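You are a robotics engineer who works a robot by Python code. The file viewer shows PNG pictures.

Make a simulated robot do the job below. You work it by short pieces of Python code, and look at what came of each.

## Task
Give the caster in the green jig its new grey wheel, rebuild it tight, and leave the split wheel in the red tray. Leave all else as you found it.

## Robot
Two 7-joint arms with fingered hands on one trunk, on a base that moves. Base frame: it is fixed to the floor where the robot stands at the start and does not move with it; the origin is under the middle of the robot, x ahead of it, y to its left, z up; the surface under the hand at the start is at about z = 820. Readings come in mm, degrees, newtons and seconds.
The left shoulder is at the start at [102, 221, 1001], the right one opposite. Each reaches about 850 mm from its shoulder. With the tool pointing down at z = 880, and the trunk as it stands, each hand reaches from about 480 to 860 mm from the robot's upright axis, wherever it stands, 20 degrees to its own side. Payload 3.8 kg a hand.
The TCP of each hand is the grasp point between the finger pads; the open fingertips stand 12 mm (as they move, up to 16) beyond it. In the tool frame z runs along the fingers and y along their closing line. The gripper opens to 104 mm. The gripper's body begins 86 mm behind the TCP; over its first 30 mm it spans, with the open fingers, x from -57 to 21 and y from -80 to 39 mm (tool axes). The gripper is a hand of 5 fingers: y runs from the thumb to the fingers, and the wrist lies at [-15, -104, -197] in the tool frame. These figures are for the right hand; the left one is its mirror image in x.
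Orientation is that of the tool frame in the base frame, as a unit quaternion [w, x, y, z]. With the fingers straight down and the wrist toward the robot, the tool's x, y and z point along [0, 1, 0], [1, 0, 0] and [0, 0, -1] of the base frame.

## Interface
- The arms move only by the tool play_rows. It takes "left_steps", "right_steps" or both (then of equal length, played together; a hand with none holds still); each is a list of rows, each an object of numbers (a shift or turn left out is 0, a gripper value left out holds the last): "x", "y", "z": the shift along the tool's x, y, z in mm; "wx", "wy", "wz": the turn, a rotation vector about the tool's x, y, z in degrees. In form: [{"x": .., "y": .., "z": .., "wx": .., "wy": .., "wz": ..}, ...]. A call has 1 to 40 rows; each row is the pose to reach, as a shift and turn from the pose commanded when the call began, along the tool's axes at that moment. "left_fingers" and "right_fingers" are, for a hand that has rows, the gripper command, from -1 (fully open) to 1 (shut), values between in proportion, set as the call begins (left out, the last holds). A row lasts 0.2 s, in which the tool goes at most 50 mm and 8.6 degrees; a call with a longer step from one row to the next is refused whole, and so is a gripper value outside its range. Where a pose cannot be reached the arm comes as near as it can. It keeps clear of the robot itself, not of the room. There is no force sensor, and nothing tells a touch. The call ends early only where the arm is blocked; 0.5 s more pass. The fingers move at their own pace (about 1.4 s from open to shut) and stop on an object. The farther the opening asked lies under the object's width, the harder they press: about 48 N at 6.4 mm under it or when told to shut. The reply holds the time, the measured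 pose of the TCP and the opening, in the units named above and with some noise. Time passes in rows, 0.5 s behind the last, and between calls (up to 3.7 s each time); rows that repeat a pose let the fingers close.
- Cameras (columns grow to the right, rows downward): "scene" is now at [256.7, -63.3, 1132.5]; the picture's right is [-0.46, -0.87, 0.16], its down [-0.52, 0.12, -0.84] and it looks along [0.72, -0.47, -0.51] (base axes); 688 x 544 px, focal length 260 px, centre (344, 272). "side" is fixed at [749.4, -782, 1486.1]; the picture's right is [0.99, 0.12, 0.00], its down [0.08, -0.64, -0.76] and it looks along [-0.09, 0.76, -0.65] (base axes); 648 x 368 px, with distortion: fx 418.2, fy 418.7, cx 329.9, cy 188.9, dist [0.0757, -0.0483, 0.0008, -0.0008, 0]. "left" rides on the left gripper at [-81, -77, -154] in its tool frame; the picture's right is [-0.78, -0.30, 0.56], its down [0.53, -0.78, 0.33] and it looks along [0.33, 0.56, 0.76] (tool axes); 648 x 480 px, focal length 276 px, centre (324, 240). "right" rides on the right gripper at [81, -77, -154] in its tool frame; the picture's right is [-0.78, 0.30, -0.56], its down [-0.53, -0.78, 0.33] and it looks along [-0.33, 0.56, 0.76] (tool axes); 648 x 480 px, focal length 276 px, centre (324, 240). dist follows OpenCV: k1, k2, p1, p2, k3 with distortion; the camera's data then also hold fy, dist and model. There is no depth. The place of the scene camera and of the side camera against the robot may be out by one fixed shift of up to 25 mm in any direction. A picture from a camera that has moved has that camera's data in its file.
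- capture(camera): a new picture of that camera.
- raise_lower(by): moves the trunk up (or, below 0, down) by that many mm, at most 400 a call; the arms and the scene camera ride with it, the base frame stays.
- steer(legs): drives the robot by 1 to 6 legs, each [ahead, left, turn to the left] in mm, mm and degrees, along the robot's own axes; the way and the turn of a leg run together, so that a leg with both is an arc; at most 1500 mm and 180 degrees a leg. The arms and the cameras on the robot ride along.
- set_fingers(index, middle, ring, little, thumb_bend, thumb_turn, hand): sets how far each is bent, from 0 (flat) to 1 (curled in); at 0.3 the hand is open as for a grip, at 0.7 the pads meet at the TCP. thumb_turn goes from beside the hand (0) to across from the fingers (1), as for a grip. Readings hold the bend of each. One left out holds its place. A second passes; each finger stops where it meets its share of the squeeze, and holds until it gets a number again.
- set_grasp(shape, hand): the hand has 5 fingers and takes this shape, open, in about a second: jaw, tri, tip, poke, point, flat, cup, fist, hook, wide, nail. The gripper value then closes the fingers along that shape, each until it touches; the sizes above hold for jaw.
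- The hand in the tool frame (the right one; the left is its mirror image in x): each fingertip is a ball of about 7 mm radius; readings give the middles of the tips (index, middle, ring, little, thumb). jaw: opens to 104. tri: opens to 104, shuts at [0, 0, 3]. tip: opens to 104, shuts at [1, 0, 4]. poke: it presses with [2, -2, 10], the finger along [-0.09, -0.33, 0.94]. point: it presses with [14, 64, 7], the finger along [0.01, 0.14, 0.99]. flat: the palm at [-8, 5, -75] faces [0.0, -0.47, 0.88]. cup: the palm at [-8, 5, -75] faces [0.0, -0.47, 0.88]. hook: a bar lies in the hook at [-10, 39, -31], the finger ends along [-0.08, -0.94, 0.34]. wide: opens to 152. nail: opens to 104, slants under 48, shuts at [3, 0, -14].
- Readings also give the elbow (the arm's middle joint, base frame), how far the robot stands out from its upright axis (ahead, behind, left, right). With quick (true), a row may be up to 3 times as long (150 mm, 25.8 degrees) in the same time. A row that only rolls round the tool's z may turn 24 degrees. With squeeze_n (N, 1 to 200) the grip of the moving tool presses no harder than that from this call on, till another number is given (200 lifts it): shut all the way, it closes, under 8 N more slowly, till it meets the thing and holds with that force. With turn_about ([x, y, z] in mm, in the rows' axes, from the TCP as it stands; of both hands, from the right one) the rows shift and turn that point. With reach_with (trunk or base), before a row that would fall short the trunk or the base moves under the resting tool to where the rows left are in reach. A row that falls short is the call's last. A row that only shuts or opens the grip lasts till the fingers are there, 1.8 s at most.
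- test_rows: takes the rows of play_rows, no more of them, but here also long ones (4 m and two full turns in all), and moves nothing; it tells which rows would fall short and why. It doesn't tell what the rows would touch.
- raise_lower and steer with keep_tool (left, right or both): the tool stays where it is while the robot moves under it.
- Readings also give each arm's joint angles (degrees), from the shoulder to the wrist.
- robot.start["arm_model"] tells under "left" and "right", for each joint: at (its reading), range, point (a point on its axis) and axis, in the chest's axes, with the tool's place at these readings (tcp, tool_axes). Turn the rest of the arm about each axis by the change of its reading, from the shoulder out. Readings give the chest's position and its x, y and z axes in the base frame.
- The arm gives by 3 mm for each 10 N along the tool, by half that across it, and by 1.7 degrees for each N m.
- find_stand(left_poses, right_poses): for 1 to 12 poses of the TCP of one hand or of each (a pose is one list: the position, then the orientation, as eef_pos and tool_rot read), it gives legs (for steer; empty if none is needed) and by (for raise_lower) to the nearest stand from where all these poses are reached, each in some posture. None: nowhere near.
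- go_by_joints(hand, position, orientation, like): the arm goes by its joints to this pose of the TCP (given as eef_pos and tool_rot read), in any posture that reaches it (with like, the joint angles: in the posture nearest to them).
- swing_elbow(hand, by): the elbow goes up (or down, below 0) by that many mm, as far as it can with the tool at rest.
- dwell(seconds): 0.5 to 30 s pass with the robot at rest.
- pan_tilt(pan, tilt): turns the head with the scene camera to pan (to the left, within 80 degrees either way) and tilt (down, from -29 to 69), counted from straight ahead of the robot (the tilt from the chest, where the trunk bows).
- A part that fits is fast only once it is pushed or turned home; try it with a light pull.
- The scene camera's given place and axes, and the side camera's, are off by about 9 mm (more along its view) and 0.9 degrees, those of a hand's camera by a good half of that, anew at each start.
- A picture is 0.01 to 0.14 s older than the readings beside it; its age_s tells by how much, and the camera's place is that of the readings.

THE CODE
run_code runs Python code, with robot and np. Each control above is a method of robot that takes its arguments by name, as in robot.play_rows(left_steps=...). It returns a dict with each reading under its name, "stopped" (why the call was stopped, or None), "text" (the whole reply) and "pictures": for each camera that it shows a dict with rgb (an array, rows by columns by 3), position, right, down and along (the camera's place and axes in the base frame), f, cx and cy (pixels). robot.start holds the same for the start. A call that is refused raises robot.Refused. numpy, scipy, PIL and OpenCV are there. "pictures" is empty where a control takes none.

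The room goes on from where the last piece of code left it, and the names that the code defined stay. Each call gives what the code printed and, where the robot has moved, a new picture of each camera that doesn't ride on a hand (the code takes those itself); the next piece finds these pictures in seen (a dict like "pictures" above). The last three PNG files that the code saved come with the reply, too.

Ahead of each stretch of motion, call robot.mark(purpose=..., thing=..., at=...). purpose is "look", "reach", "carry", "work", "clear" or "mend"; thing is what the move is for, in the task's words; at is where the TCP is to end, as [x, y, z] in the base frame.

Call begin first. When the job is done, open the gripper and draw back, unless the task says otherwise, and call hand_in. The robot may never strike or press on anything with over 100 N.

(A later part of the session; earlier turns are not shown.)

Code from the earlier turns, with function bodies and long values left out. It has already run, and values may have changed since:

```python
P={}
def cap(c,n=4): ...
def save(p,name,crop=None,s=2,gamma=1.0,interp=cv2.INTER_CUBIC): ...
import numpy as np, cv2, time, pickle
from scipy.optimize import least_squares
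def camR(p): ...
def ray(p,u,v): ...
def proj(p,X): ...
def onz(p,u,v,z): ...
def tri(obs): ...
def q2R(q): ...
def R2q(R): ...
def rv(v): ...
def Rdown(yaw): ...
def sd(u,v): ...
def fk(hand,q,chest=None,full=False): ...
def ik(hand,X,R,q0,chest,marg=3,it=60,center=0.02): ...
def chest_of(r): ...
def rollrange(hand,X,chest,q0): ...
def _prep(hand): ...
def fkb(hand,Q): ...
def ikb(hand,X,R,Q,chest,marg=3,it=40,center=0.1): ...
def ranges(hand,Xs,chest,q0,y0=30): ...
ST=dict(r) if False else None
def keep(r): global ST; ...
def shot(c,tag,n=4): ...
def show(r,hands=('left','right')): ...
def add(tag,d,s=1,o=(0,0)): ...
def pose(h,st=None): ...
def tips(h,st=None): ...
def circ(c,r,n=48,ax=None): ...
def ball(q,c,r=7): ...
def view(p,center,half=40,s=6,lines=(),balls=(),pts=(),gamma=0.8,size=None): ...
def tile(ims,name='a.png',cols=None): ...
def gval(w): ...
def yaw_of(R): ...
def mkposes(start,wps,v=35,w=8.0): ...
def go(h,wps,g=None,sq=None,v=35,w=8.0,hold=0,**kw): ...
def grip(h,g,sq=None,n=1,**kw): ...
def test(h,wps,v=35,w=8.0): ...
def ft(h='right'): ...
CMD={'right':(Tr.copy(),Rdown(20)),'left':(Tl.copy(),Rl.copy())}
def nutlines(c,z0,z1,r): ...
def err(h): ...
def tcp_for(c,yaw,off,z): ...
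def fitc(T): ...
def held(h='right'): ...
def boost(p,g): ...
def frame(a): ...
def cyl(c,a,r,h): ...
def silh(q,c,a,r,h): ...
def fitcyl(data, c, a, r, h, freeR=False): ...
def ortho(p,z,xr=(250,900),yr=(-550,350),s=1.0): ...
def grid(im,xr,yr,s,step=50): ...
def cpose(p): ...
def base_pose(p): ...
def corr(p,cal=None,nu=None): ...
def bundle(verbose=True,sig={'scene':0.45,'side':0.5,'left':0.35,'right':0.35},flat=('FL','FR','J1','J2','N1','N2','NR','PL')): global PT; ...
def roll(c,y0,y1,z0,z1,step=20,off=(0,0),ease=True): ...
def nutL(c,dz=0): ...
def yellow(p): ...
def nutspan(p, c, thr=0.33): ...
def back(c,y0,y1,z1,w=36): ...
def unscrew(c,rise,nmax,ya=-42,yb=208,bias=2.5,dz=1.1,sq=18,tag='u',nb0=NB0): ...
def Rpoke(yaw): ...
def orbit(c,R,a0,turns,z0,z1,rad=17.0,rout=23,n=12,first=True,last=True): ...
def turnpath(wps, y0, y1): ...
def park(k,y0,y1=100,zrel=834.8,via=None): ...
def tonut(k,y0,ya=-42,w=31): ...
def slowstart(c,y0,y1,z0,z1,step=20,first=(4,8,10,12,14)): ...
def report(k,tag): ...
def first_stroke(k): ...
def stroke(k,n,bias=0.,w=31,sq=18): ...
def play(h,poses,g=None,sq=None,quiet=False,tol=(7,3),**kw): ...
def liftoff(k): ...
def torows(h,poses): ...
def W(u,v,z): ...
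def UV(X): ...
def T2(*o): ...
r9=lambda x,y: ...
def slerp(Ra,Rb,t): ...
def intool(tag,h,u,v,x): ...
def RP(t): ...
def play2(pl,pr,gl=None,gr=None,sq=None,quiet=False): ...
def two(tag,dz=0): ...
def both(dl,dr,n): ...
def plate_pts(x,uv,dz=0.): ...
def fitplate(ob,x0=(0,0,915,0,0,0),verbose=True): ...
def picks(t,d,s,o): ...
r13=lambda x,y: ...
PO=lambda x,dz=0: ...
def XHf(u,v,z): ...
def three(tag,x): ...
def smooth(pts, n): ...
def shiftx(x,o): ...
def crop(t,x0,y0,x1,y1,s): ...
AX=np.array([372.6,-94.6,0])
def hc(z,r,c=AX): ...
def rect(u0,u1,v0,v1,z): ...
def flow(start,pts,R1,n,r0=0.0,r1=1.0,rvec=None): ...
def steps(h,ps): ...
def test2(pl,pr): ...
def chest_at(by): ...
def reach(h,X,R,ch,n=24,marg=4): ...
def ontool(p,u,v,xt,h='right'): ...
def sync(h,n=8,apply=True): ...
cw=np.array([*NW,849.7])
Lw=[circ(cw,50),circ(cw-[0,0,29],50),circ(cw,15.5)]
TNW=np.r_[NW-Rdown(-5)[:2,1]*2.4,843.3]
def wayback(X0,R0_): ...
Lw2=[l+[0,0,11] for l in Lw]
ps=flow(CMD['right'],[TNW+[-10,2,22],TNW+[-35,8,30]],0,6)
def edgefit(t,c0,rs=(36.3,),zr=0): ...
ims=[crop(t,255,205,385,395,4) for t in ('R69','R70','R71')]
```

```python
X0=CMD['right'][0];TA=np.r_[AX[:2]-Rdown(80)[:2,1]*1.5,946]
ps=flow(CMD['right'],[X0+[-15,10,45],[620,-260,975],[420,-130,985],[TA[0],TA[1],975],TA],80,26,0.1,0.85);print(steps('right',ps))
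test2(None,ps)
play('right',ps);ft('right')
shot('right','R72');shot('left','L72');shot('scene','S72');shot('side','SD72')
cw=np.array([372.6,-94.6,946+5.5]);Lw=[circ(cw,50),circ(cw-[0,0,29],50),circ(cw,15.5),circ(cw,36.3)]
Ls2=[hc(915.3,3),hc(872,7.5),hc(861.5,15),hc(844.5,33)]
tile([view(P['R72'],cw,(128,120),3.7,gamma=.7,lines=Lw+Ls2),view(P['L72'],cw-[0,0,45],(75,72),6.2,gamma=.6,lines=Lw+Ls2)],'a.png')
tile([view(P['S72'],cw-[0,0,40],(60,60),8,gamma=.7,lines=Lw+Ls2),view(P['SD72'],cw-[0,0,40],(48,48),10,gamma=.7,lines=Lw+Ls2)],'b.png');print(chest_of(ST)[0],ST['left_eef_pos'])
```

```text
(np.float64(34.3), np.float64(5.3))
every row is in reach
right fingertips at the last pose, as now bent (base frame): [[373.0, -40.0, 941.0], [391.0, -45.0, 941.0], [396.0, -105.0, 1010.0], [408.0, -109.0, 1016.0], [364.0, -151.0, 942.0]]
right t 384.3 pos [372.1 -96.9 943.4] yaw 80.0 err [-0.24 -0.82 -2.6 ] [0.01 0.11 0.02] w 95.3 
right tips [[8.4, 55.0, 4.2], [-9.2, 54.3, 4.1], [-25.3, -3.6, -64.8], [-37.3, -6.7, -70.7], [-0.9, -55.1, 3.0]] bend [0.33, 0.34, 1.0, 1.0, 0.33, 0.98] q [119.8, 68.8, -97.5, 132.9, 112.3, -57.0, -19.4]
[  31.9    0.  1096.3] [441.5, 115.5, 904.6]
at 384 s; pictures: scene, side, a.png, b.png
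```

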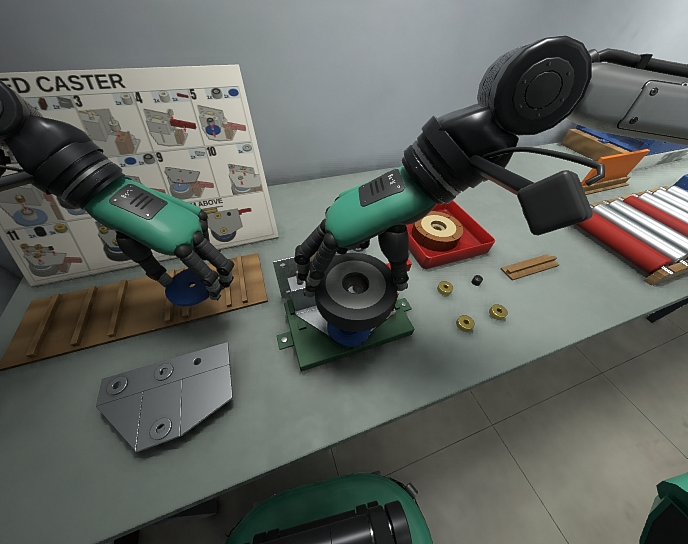

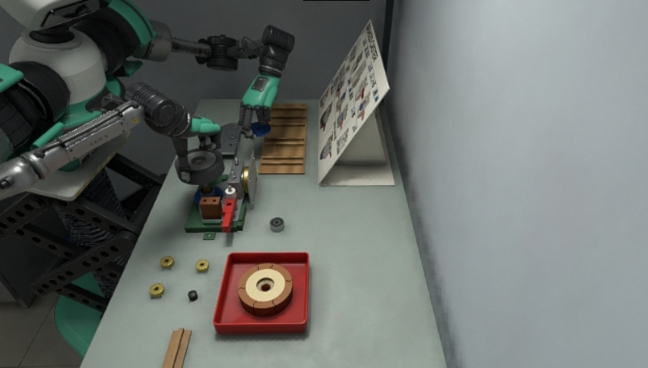

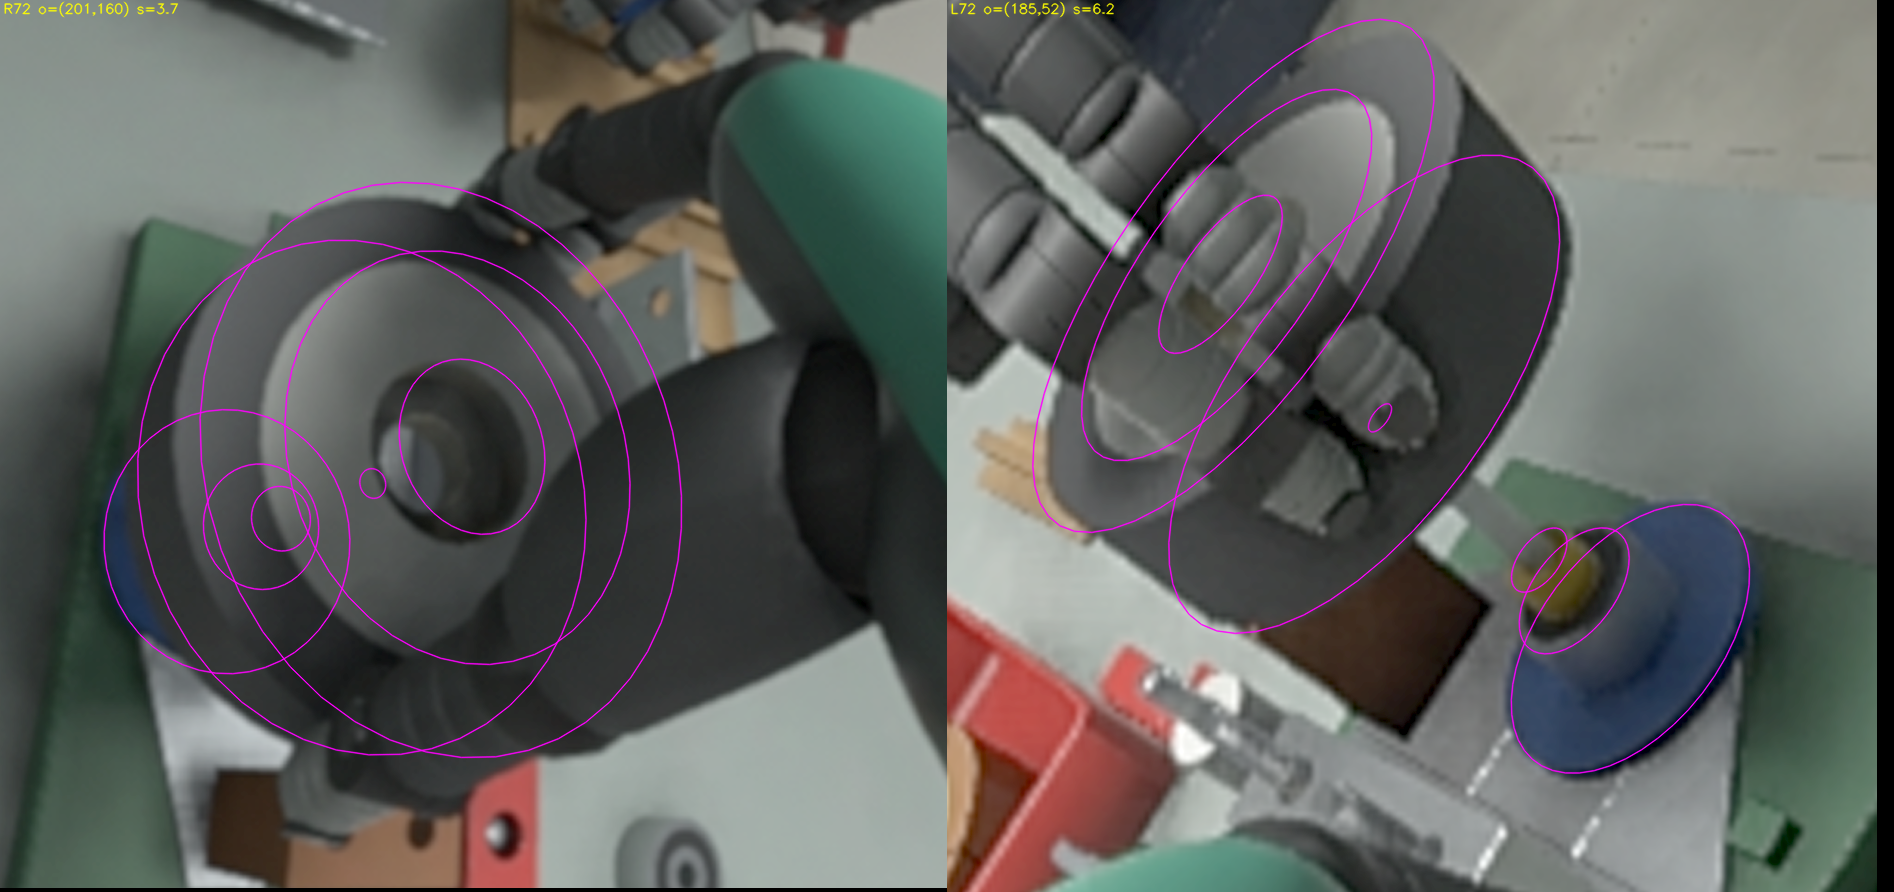

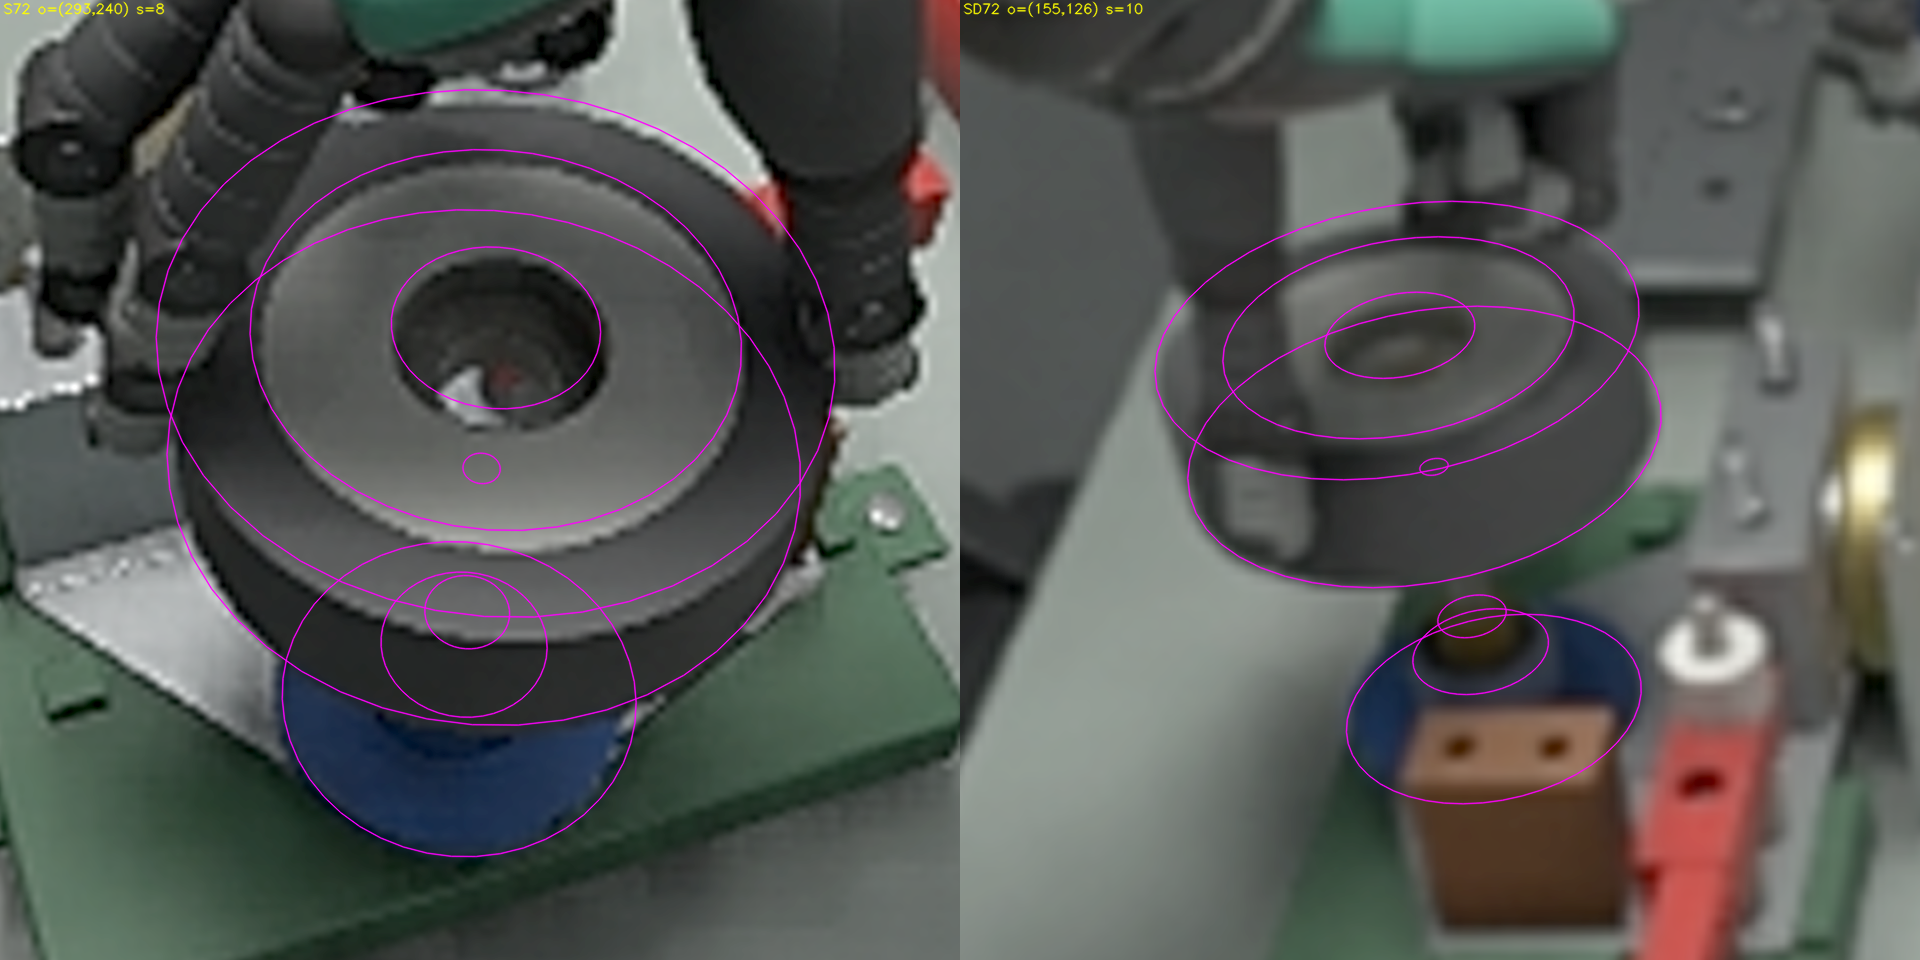

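```python
src='''
from scipy.ndimage import map_coordinates, gaussian_filter
def cpts(x,r,dz,t):
    M=rv([x[3],x[4],0]);return x[:3]+(np.c_[r*np.cos(t),r*np.sin(t),np.full(len(t),dz)])@M.T
def fitcirc(items,x0,free=(0,1,2,3,4),rad=(4,2.5,1.5),n=72,gmin=3.0,chan=None,verbose=True,freer=False,prior=None):
    """items: (tag,r,dz,polarity(+1 bright inside,-1 dark inside,0 any),[azimuth ranges deg] or None); x=(cx,cy,cz,tiltx,tilty,dr)"""
    x=np.r_[np.array(x0,float),np.zeros(6-len(x0))];free=list(free)+([5] if freer else [])
    G={};Q={}
    for it in items:
        t=it[0]
        if t not in G:
            im=P[t]['rgb'].astype(float);g=im.mean(2) if chan is None else im@np.array(chan,float)
            G[t]=gaussian_filter(g,0.5);Q[t]=corr(P[t])
    for R_ in rad:
        E=[]
        for it in items:
            t,r,dz,pol=it[:4];th=np.linspace(0,2*np.pi,n,endpoint=False)
            if len(it)>4 and it[4]: th=np.array([a for a in th if any((np.degrees(a)-lo)%360<=(hi-lo) for lo,hi in it[4])])
            p=proj(Q[t],cpts(x,r+x[5],dz,th));tg=proj(Q[t],cpts(x,r+x[5],dz,th+.01))-p;nn=np.c_[tg[:,1],-tg[:,0]];nn/=np.linalg.norm(nn,axis=1)[:,None]
            o=proj(Q[t],cpts(x,r+x[5]+1,dz,th))-p;nn*=np.sign((nn*o).sum(1))[:,None]
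            s=np.arange(-R_-.5,R_+.51,.1);pp=p[:,None]+s[None,:,None]*nn[:,None];v=map_coordinates(G[t],[pp[...,1],pp[...,0]],order=3,mode='nearest')
            g=(v[:,:-10]-v[:,10:]);g=np.abs(g) if pol==0 else g*pol;k=g.argmax(1);ok=(g.max(1)>gmin)&(k>0)&(k<g.shape[1]-1)
            E.append((t,r,dz,th[ok],(p+s[5:-5][k][:,None]*nn)[ok],nn[ok]))
        def f(y):
            z=x.copy();z[free]=y
            res=[((proj(Q[t],cpts(z,r+z[5],dz,th))-e)*nn).sum(1) for t,r,dz,th,e,nn in E]
            if prior is not None: res.append((z[:len(prior[0])]-prior[0])/np.array(prior[1]))
            return np.concatenate(res)
        s=least_squares(f,x[free],loss='cauchy',f_scale=0.4);x[free]=s.x
    if verbose:print('circ',x.round(2),'n',[len(e[3]) for e in E],'med res %.2f'%np.median(np.abs(s.fun)))
    return x
def clines(x,lst): return [cpts(x,r+x[5],dz,np.linspace(0,2*np.pi,61)) for r,dz in lst]
'''
open('lib8.py','w').write(src);exec(src)
for tg in (['R72'],['S72'],['R72','S72'],['R72','S72','L72']):
    it=[]
    for t in tg:
        it+=[(t,36.0,0,1)]+([(t,15.6,0,-1)] if t!='L72' else [])
    xw=fitcirc(it,[372.6,-95,947.5],rad=(5,3,2,1.5),freer=len(tg)>1,free=(0,1,2,3,4) if len(tg)>1 else (0,1,2,3,4))
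Lw=clines(xw,[(50,0),(50,-27),(36,0),(15.6,0)])
tile([view(P['R72'],xw[:3],(128,120),3.7,gamma=.7,lines=Lw),view(P['S72'],xw[:3]-[0,0,20],(60,56),8,gamma=.7,lines=Lw)],'a.png')
for t in ('L72','S72'):
    fitcirc([(t,33,0,1)],[372.6,-94.6,844.5],free=(0,1),chan=[-1,0,1])
```

```text
circ [369.57 -96.21 949.49  -1.7   -1.73   0.  ] n [48, 64] med res 0.22
circ [372.27 -95.07 948.63  -0.48  -1.98   0.  ] n [72, 68] med res 0.29
circ [370.91 -95.07 947.01  -1.67  -1.99   0.53] n [48, 72, 48, 51] med res 0.49
circ [370.23 -95.7  948.51  -1.58  -1.99   0.24] n [48, 65, 53, 53, 52] med res 0.52
circ [372.43 -97.19 844.5    0.     0.     0.  ] n [56] med res 0.20
circ [374.98 -92.95 844.5    0.     0.     0.  ] n [35] med res 0.19
at 384 s; pictures: a.png
```

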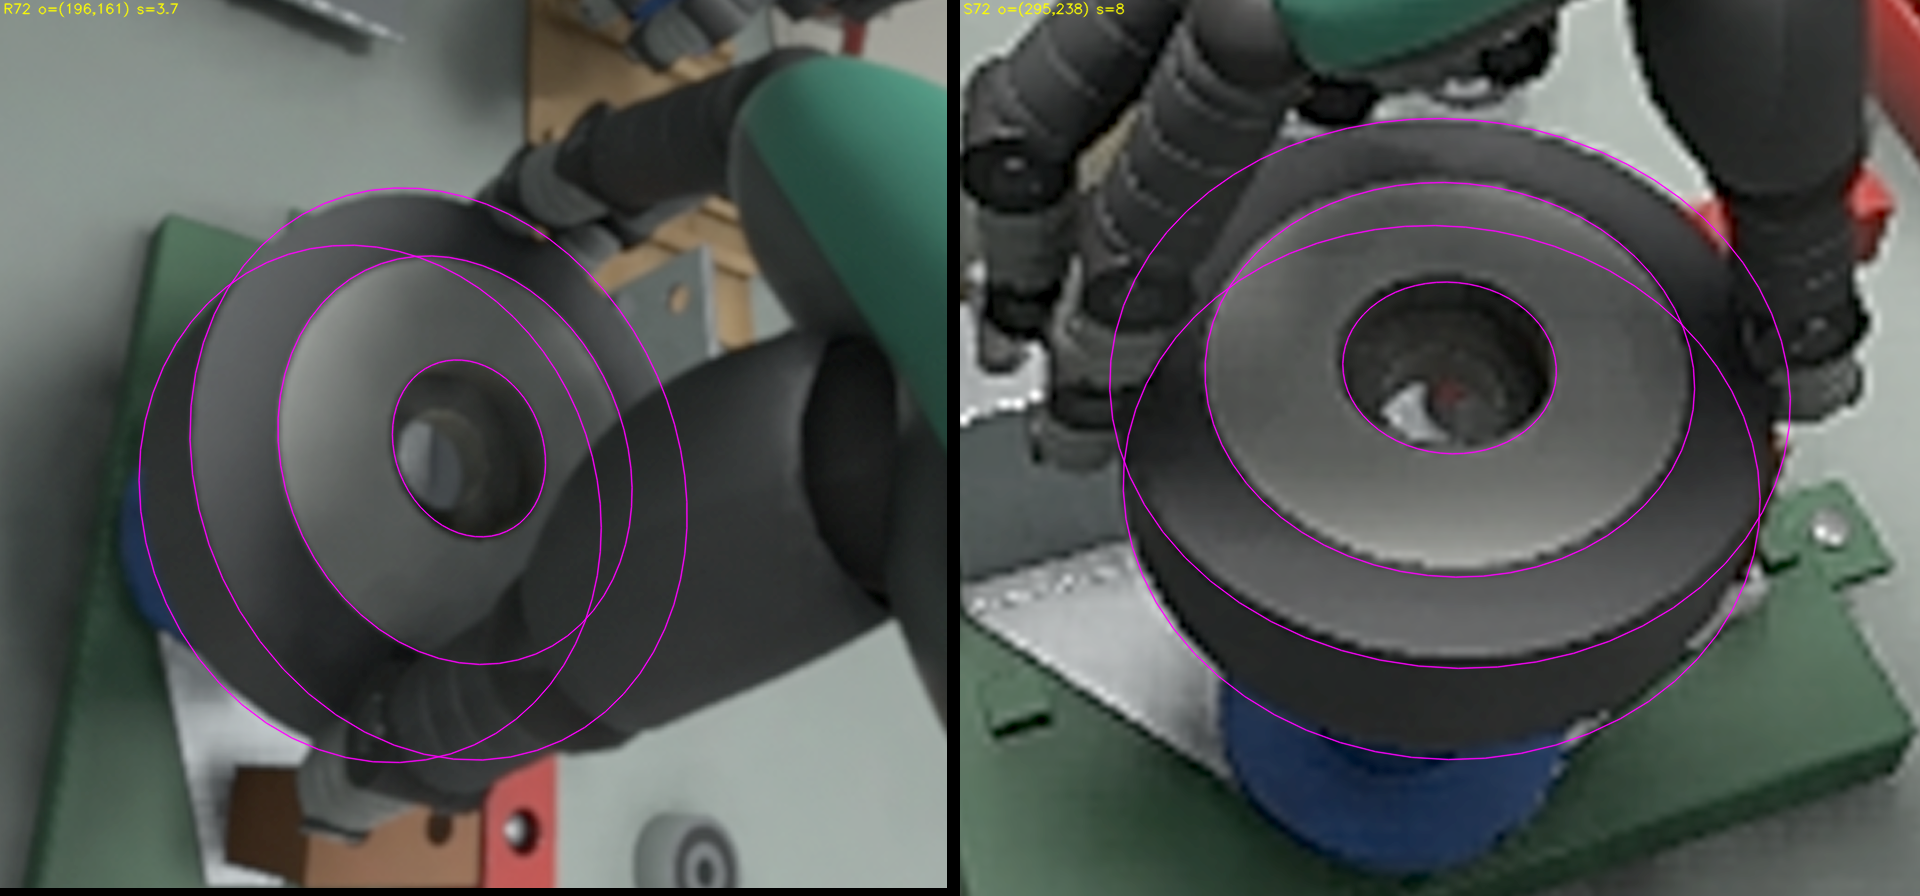

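```python
X,R=CMD['right'];Xm,_=pose('right')
cwt=np.array([372.6-2.8,-94.6-1.8,948.3]);rel=cwt-(X+[-0.2,-0.5,-2.0])   # wheel top centre relative to the TCP
dR=rv([1.5,1.8,0]);R2=dR@R;relW=dR@rel;print(rel,relW)
def TCPW(z,dx=0,dy=0): return np.array([372.6+dx,-94.6+dy,z])-relW
go('right',[(TCPW(943),R2,3),(TCPW(925),None,9),(TCPW(902),None,8),(TCPW(895),None,3.5)])
shot('right','R73');shot('left','L73');shot('scene','S73');shot('side','SD73')
def wfit(n,z):
    o={}
    for t in ('R'+n,'S'+n):
        o[t]=fitcirc([(t,36.0,0,1),(t,15.6,0,-1)],[372.6,-94.6,z],rad=(5,3,2,1.5),prior=([372.6,-94.6,z],[30,30,.3]))
    return o
o=wfit('73',895)
tile([view(P['R73'],o['R73'][:3],(60,56),8,gamma=.6,lines=clines(o['R73'],[(36,0),(15.6,0)])+[hc(915.3,3),hc(913,4),hc(886,4)]),view(P['S73'],o['S73'][:3],(40,37),12,gamma=.6,lines=clines(o['S73'],[(36,0),(15.6,0)])+[hc(915.3,3),hc(913,4),hc(886,4)])],'a.png')
```

```text
[-2.34  0.18  4.3 ] [-2.2   0.06  4.37]
right t 386.7 pos [375.3 -94.1 889.7] yaw 80.0 err [ 0.5   0.56 -0.93] [-0.31 -0.06  0.02] w 95.8 
circ [373.58 -93.9  895.03  -0.48   0.86   0.  ] n [48, 56] med res 0.19
circ [374.97 -93.17 894.98   0.68   0.8    0.  ] n [72, 70] med res 0.29
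at 387 s; pictures: scene, side, a.png
```

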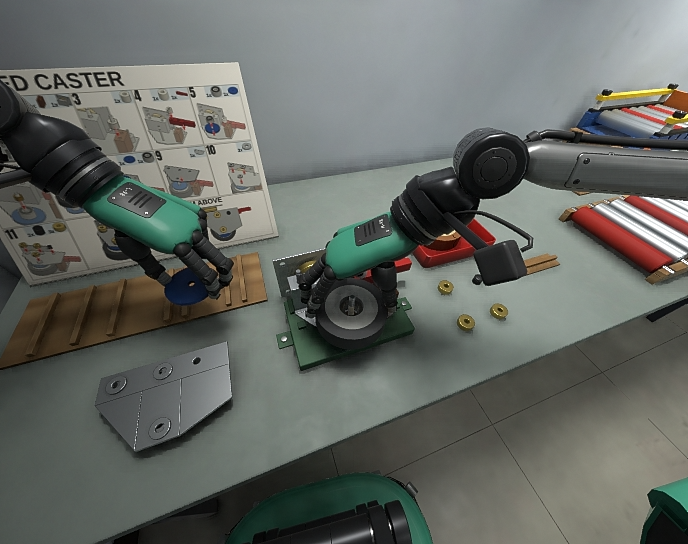

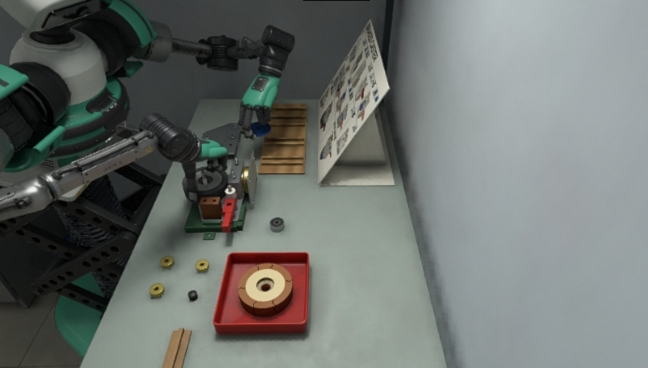

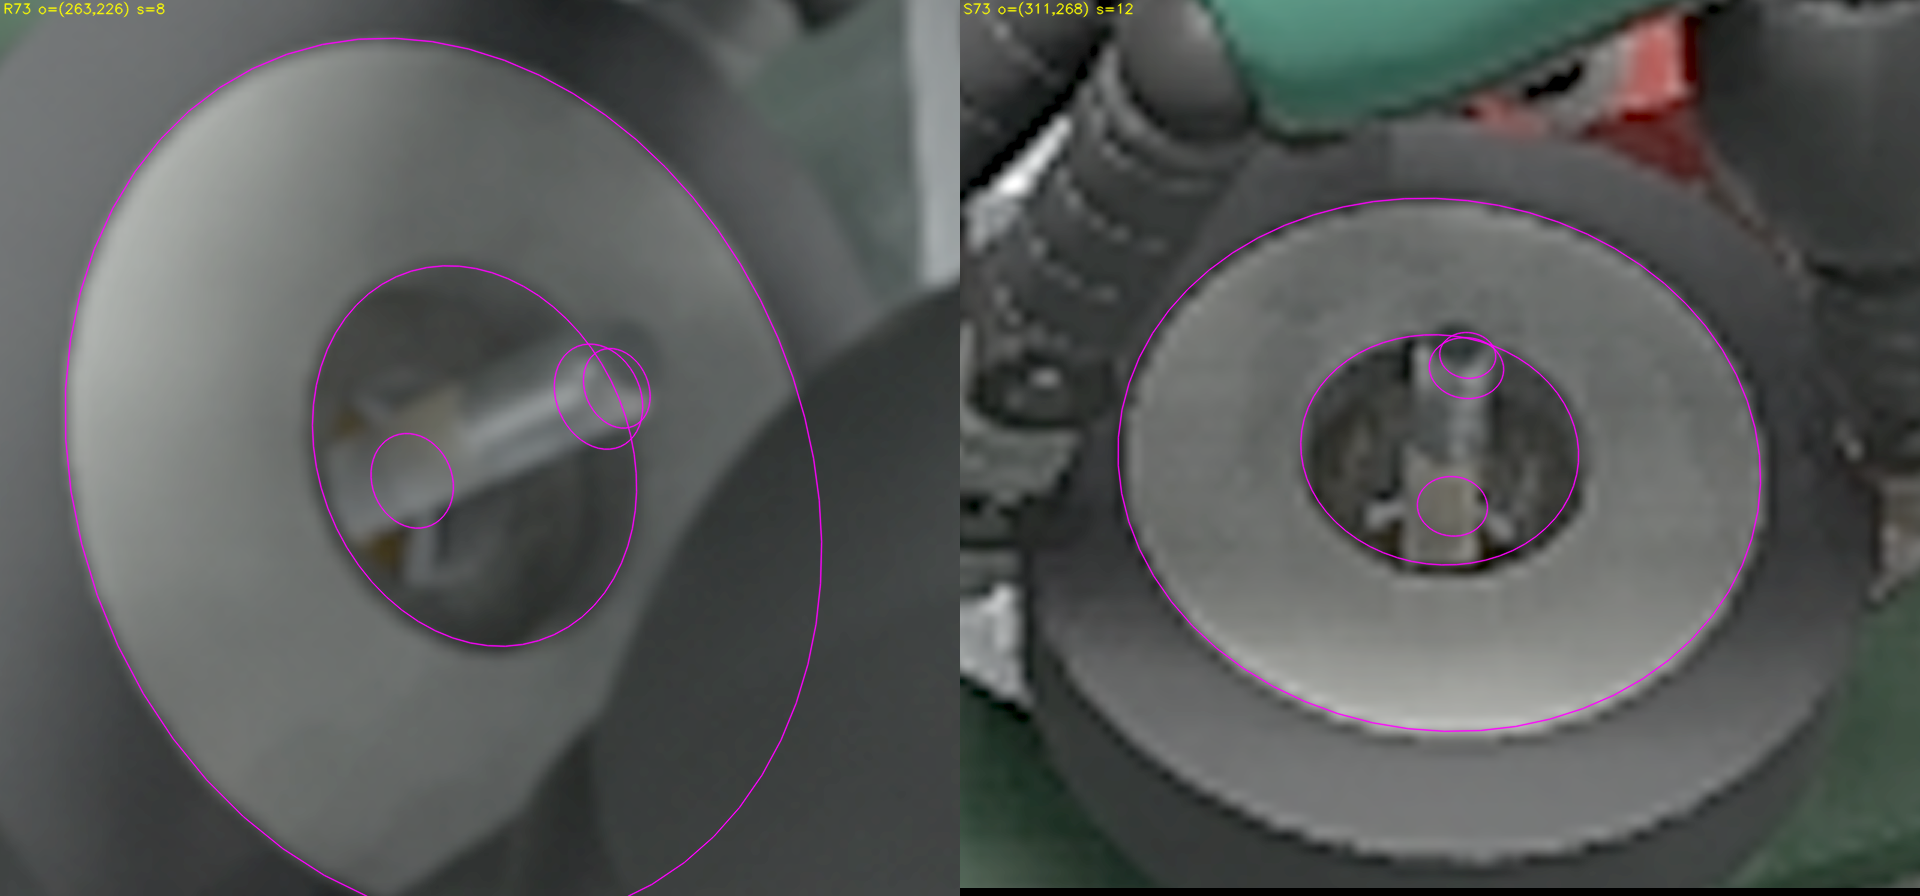

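```python
src='''
def strip(t,c,z0,z1,half=12,res=0.1):
    q=corr(P[t]);d=np.array([c[0],c[1]])-q['position'][:2];d/=np.linalg.norm(d);nrm=np.array([d[1],-d[0],0])  # image right when upright
    s=np.arange(-half,half+1e-6,res);zs=np.arange(z1,z0,-res)
    X=np.array([c[0],c[1],0.])+s[None,:,None]*nrm+zs[:,None,None]*np.array([0,0,1.]);p=proj(q,X).astype(np.float32)
    im=cv2.remap(P[t]['rgb'],p[...,0]-0.5,p[...,1]-0.5,cv2.INTER_CUBIC) if False else cv2.remap(P[t]['rgb'],p[...,0],p[...,1],cv2.INTER_CUBIC)
    return im,s,zs,nrm
def stripview(t,c,z0,z1,half=18,res=0.05,gamma=.6,marks=(-4,4)):
    im,s,zs,nrm=strip(t,c,z0,z1,half,res);im=np.ascontiguousarray((255*(im/255.)**gamma).astype(np.uint8))
    for m in marks:
        x=int(round((m+half)/res))
        for y in range(0,im.shape[0],16):cv2.line(im,(x,y),(x,y+5),(255,0,255),1)
    for z in range(int(np.ceil(z0/5))*5,int(z1),5):
        y=int((z1-z)/res);cv2.line(im,(0,y),(12,y),(255,255,0),1);cv2.putText(im,str(z),(14,y+4),0,0.4,(255,255,0),1)
    cv2.putText(im,f"{t} n={nrm[:2].round(2)}",(50,13),0,0.45,(255,255,0),1,cv2.LINE_AA);return im
'''
open('lib9.py','w').write(src);exec(src)
tile([stripview(t,o[t][:2] if t in o else o['R73'][:2],875,922,half=17,res=0.055,marks=(-15.6,-4,4,15.6)) for t in ('R73','S73','SD73')],'a.png')
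```

```text
at 387 s; pictures: a.png
```

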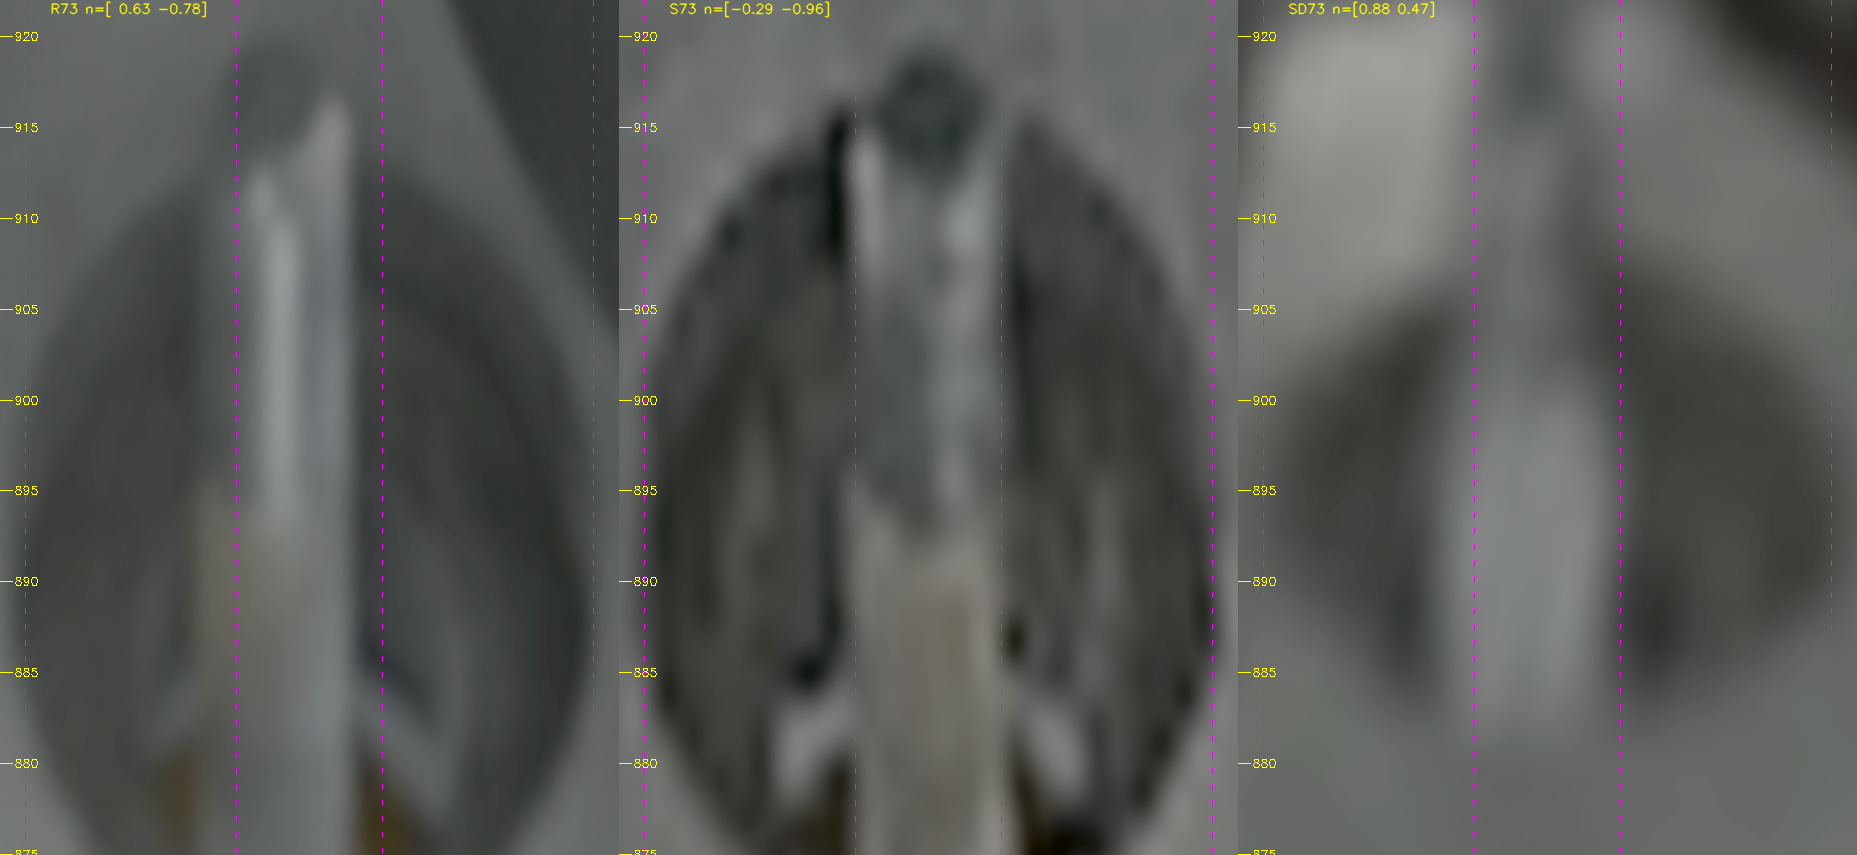

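```python
s8=open('lib8.py').read().replace("[pp[...,1],pp[...,0]]","[pp[...,1]-.5,pp[...,0]-.5]");open('lib8.py','w').write(s8);exec(s8)
s9=open('lib9.py').read().replace("if False else","if True else");open('lib9.py','w').write(s9);exec(s9)
go('right',[(TCPW(893,-1.6,0.5),None,1.3),(TCPW(881.5,-1.6,0.5),None,1.5)]);ft('right')
shot('right','R74');shot('left','L74');shot('scene','S74');shot('side','SD74')
o=wfit('74',882)
Lw=[hc(881.5,49.5),hc(881.5,36),hc(853.5,49.5)]
tile([view(P['R74'],W(0,0,882),(80,75),6,gamma=.6,lines=Lw),view(P['L74'],W(0,0,875),(60,56),8,gamma=.6,lines=Lw)],'a.png')
tile([stripview(t,AX,862,910,half=17,res=0.055,marks=(-15.6,-4,4,15.6)) for t in ('R74','S74','SD74')],'b.png')
```

```text
right t 389.1 pos [374.6 -94.7 879. ] yaw 80.0 err [ 1.4  -0.54  1.87] [-0.22 -0.3   0.02] w 95.8 
right tips [[8.4, 55.0, 4.2], [-8.7, 53.8, 4.9], [-25.3, -3.6, -64.8], [-37.3, -6.7, -70.7], [-0.9, -55.1, 3.0]] bend [0.33, 0.34, 1.0, 1.0, 0.33, 0.98] q [113.8, 68.8, -104.5, 132.6, 105.9, -49.0, -22.6]
circ [372.28 -95.24 884.91  -0.73   0.22   0.  ] n [46, 57] med res 0.18
circ [373.12 -94.04 881.99   0.28  -0.15   0.  ] n [72, 67] med res 0.28
at 389 s; pictures: scene, side, a.png, b.png
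```

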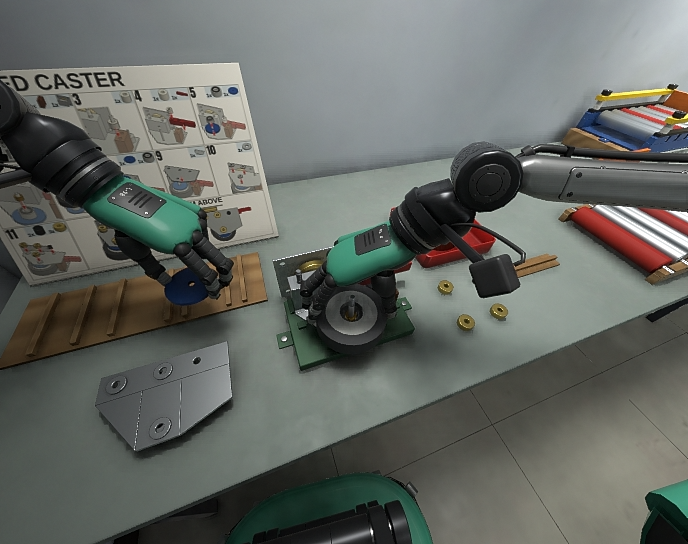

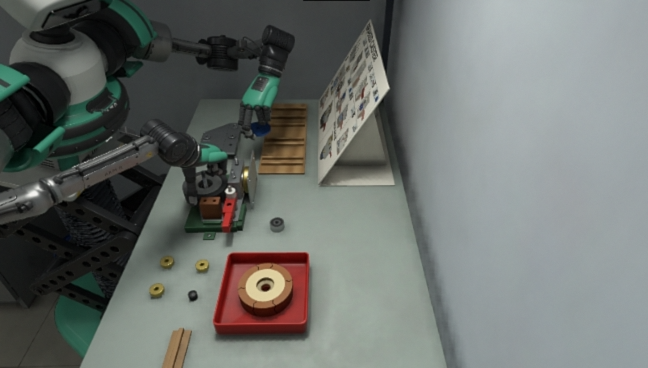

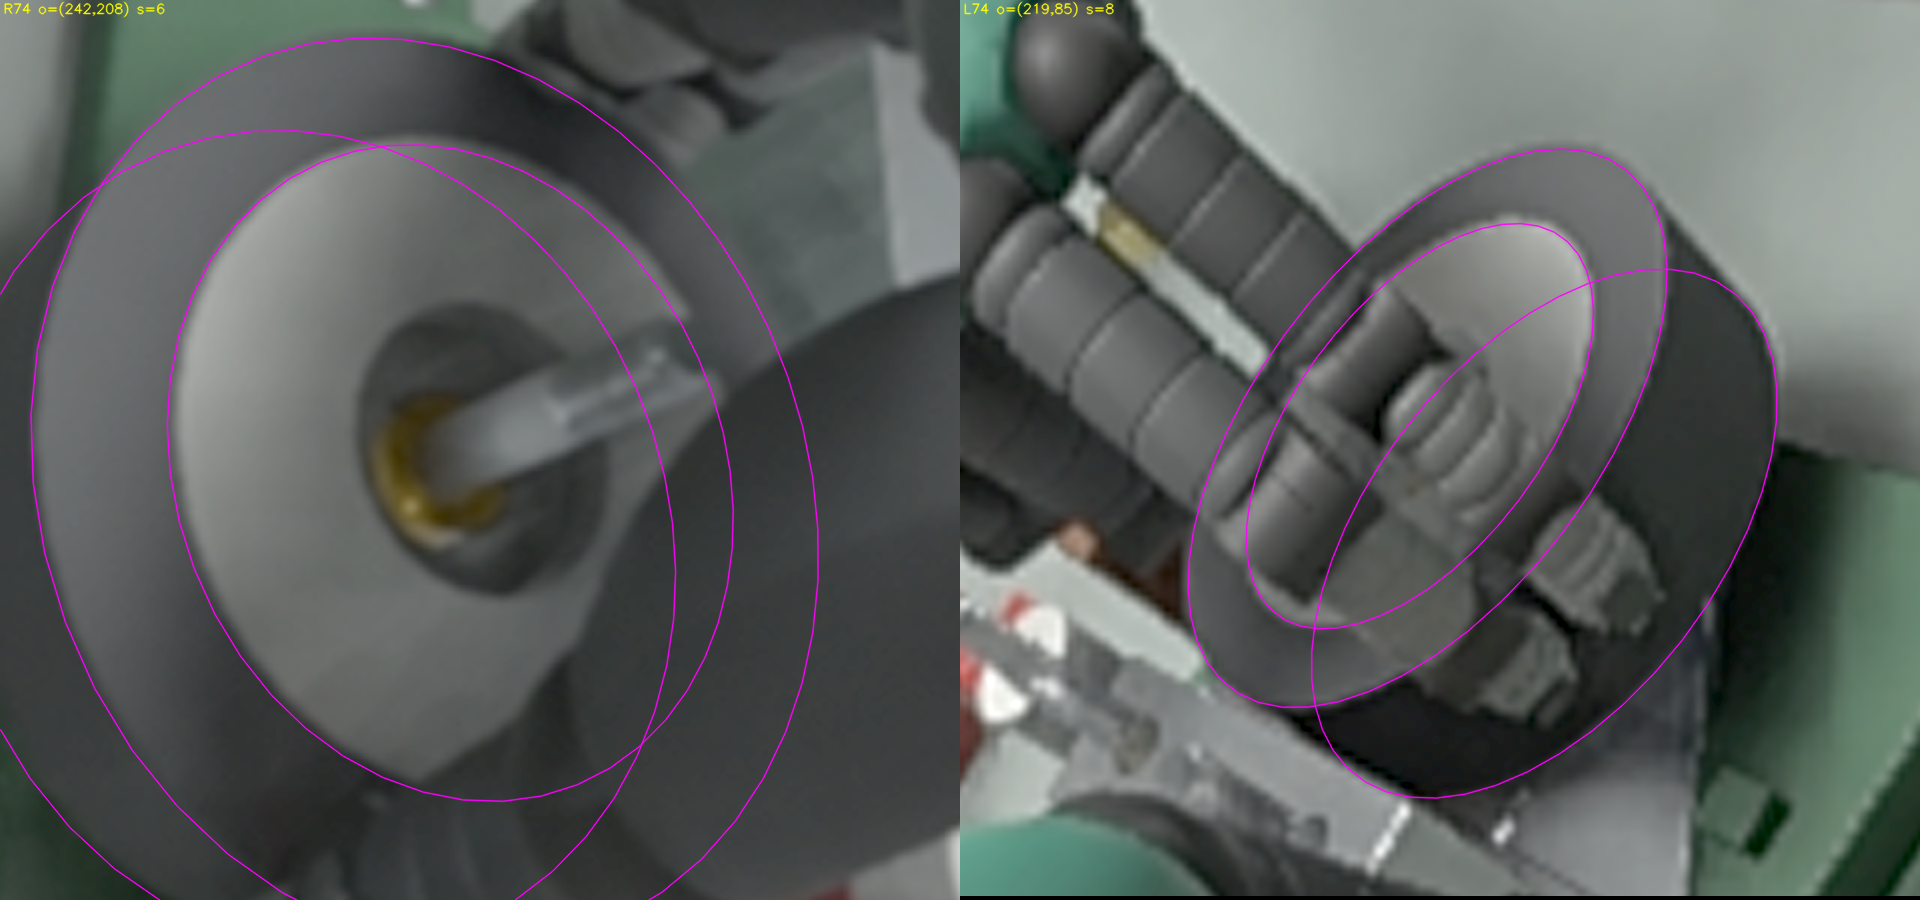

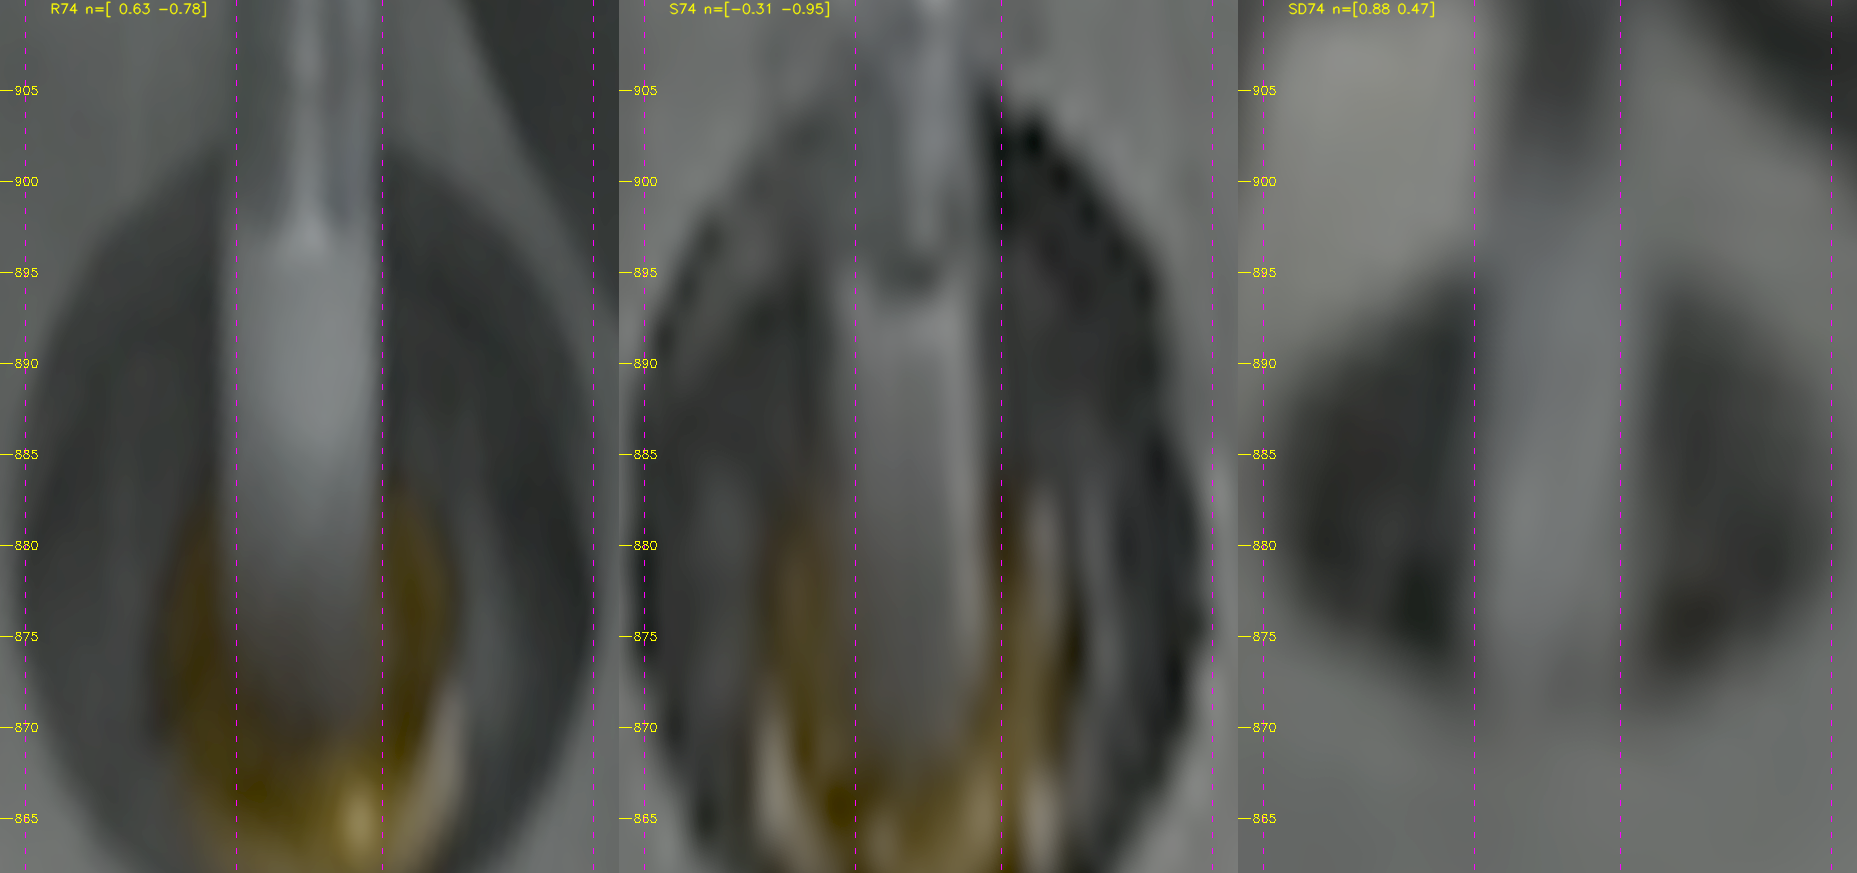

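```python
robot.mark(purpose='clear',thing='new grey wheel on the axle',at=[373,-94,930])
keep(robot.set_fingers(index=0.25,middle=0.25,thumb_bend=0.28,hand='right'));ft('right')
X=CMD['right'][0]
go('right',[(X+[0,0,6],None,3),(X+[0,0,30],None,12)])
robot.mark(purpose='reach',thing='upper bearing on the bench',at=[545.4,-150,838])
RB=Rdown(80)
ps=flow(CMD['right'],[X+[0,0,65],[430,-115,955],[545.4,-149.2,945],[545.4,-149.2,862]],RB,14);print(steps('right',ps))
play('right',ps,g=gval(44),sq=20);ft('right')
shot('right','R75');shot('left','L75');shot('scene','S75');shot('side','SD75')
xb=fitcirc([('R75',12.2,0,-1),('R75',7.6,0,1)],[545.4,-150,837.7],free=(0,1))
Lb2=clines(xb,[(15,0),(15,-17),(12.2,0),(7.6,0),(4.3,0)])
tile([view(P['R75'],xb[:3],(48,44),10,gamma=.6,lines=Lb2,balls=tips('right')[[0,1,4]]),view(P['S75'],W(0,0,875),(60,55),8,gamma=.7,lines=Lw)],'a.png')
```

```text
right tips [[6.6, 63.4, 1.3], [-10.4, 67.8, 1.7], [-25.3, -3.6, -64.8], [-37.3, -6.7, -70.7], [-3.5, -62.7, 0.4]] bend [0.26, 0.25, 1.0, 1.0, 0.17, 0.98] q [113.6, 68.8, -104.6, 132.6, 105.7, -48.8, -22.8]
right t 391.3 pos [374.1 -94.9 907.1] yaw 80.0 err [ 0.9  -0.74 -0.03] [-0.07  0.03  0.02] w 108.6 
(np.float64(34.7), np.float64(0.2))
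right t 394.6 pos [ 543.4 -149.3  860.7] yaw 80.0 err [-2.  -0.1 -1.3] [0.13 0.22 0.02] w 44.3 
right tips [[8.2, 29.1, 3.5], [-9.8, 29.5, 4.1], [-24.2, -7.3, -54.9], [-36.3, -8.0, -62.1], [-0.3, -29.9, 3.4]] bend [0.53, 0.53, 0.95, 0.96, 0.53, 1.0] q [108.9, 53.0, -102.5, 92.7, 122.1, -56.4, -51.4]
circ [ 544.63 -150.63  837.7     0.      0.      0.  ] n [56, 64] med res 0.47
at 395 s; pictures: scene, side, a.png
```

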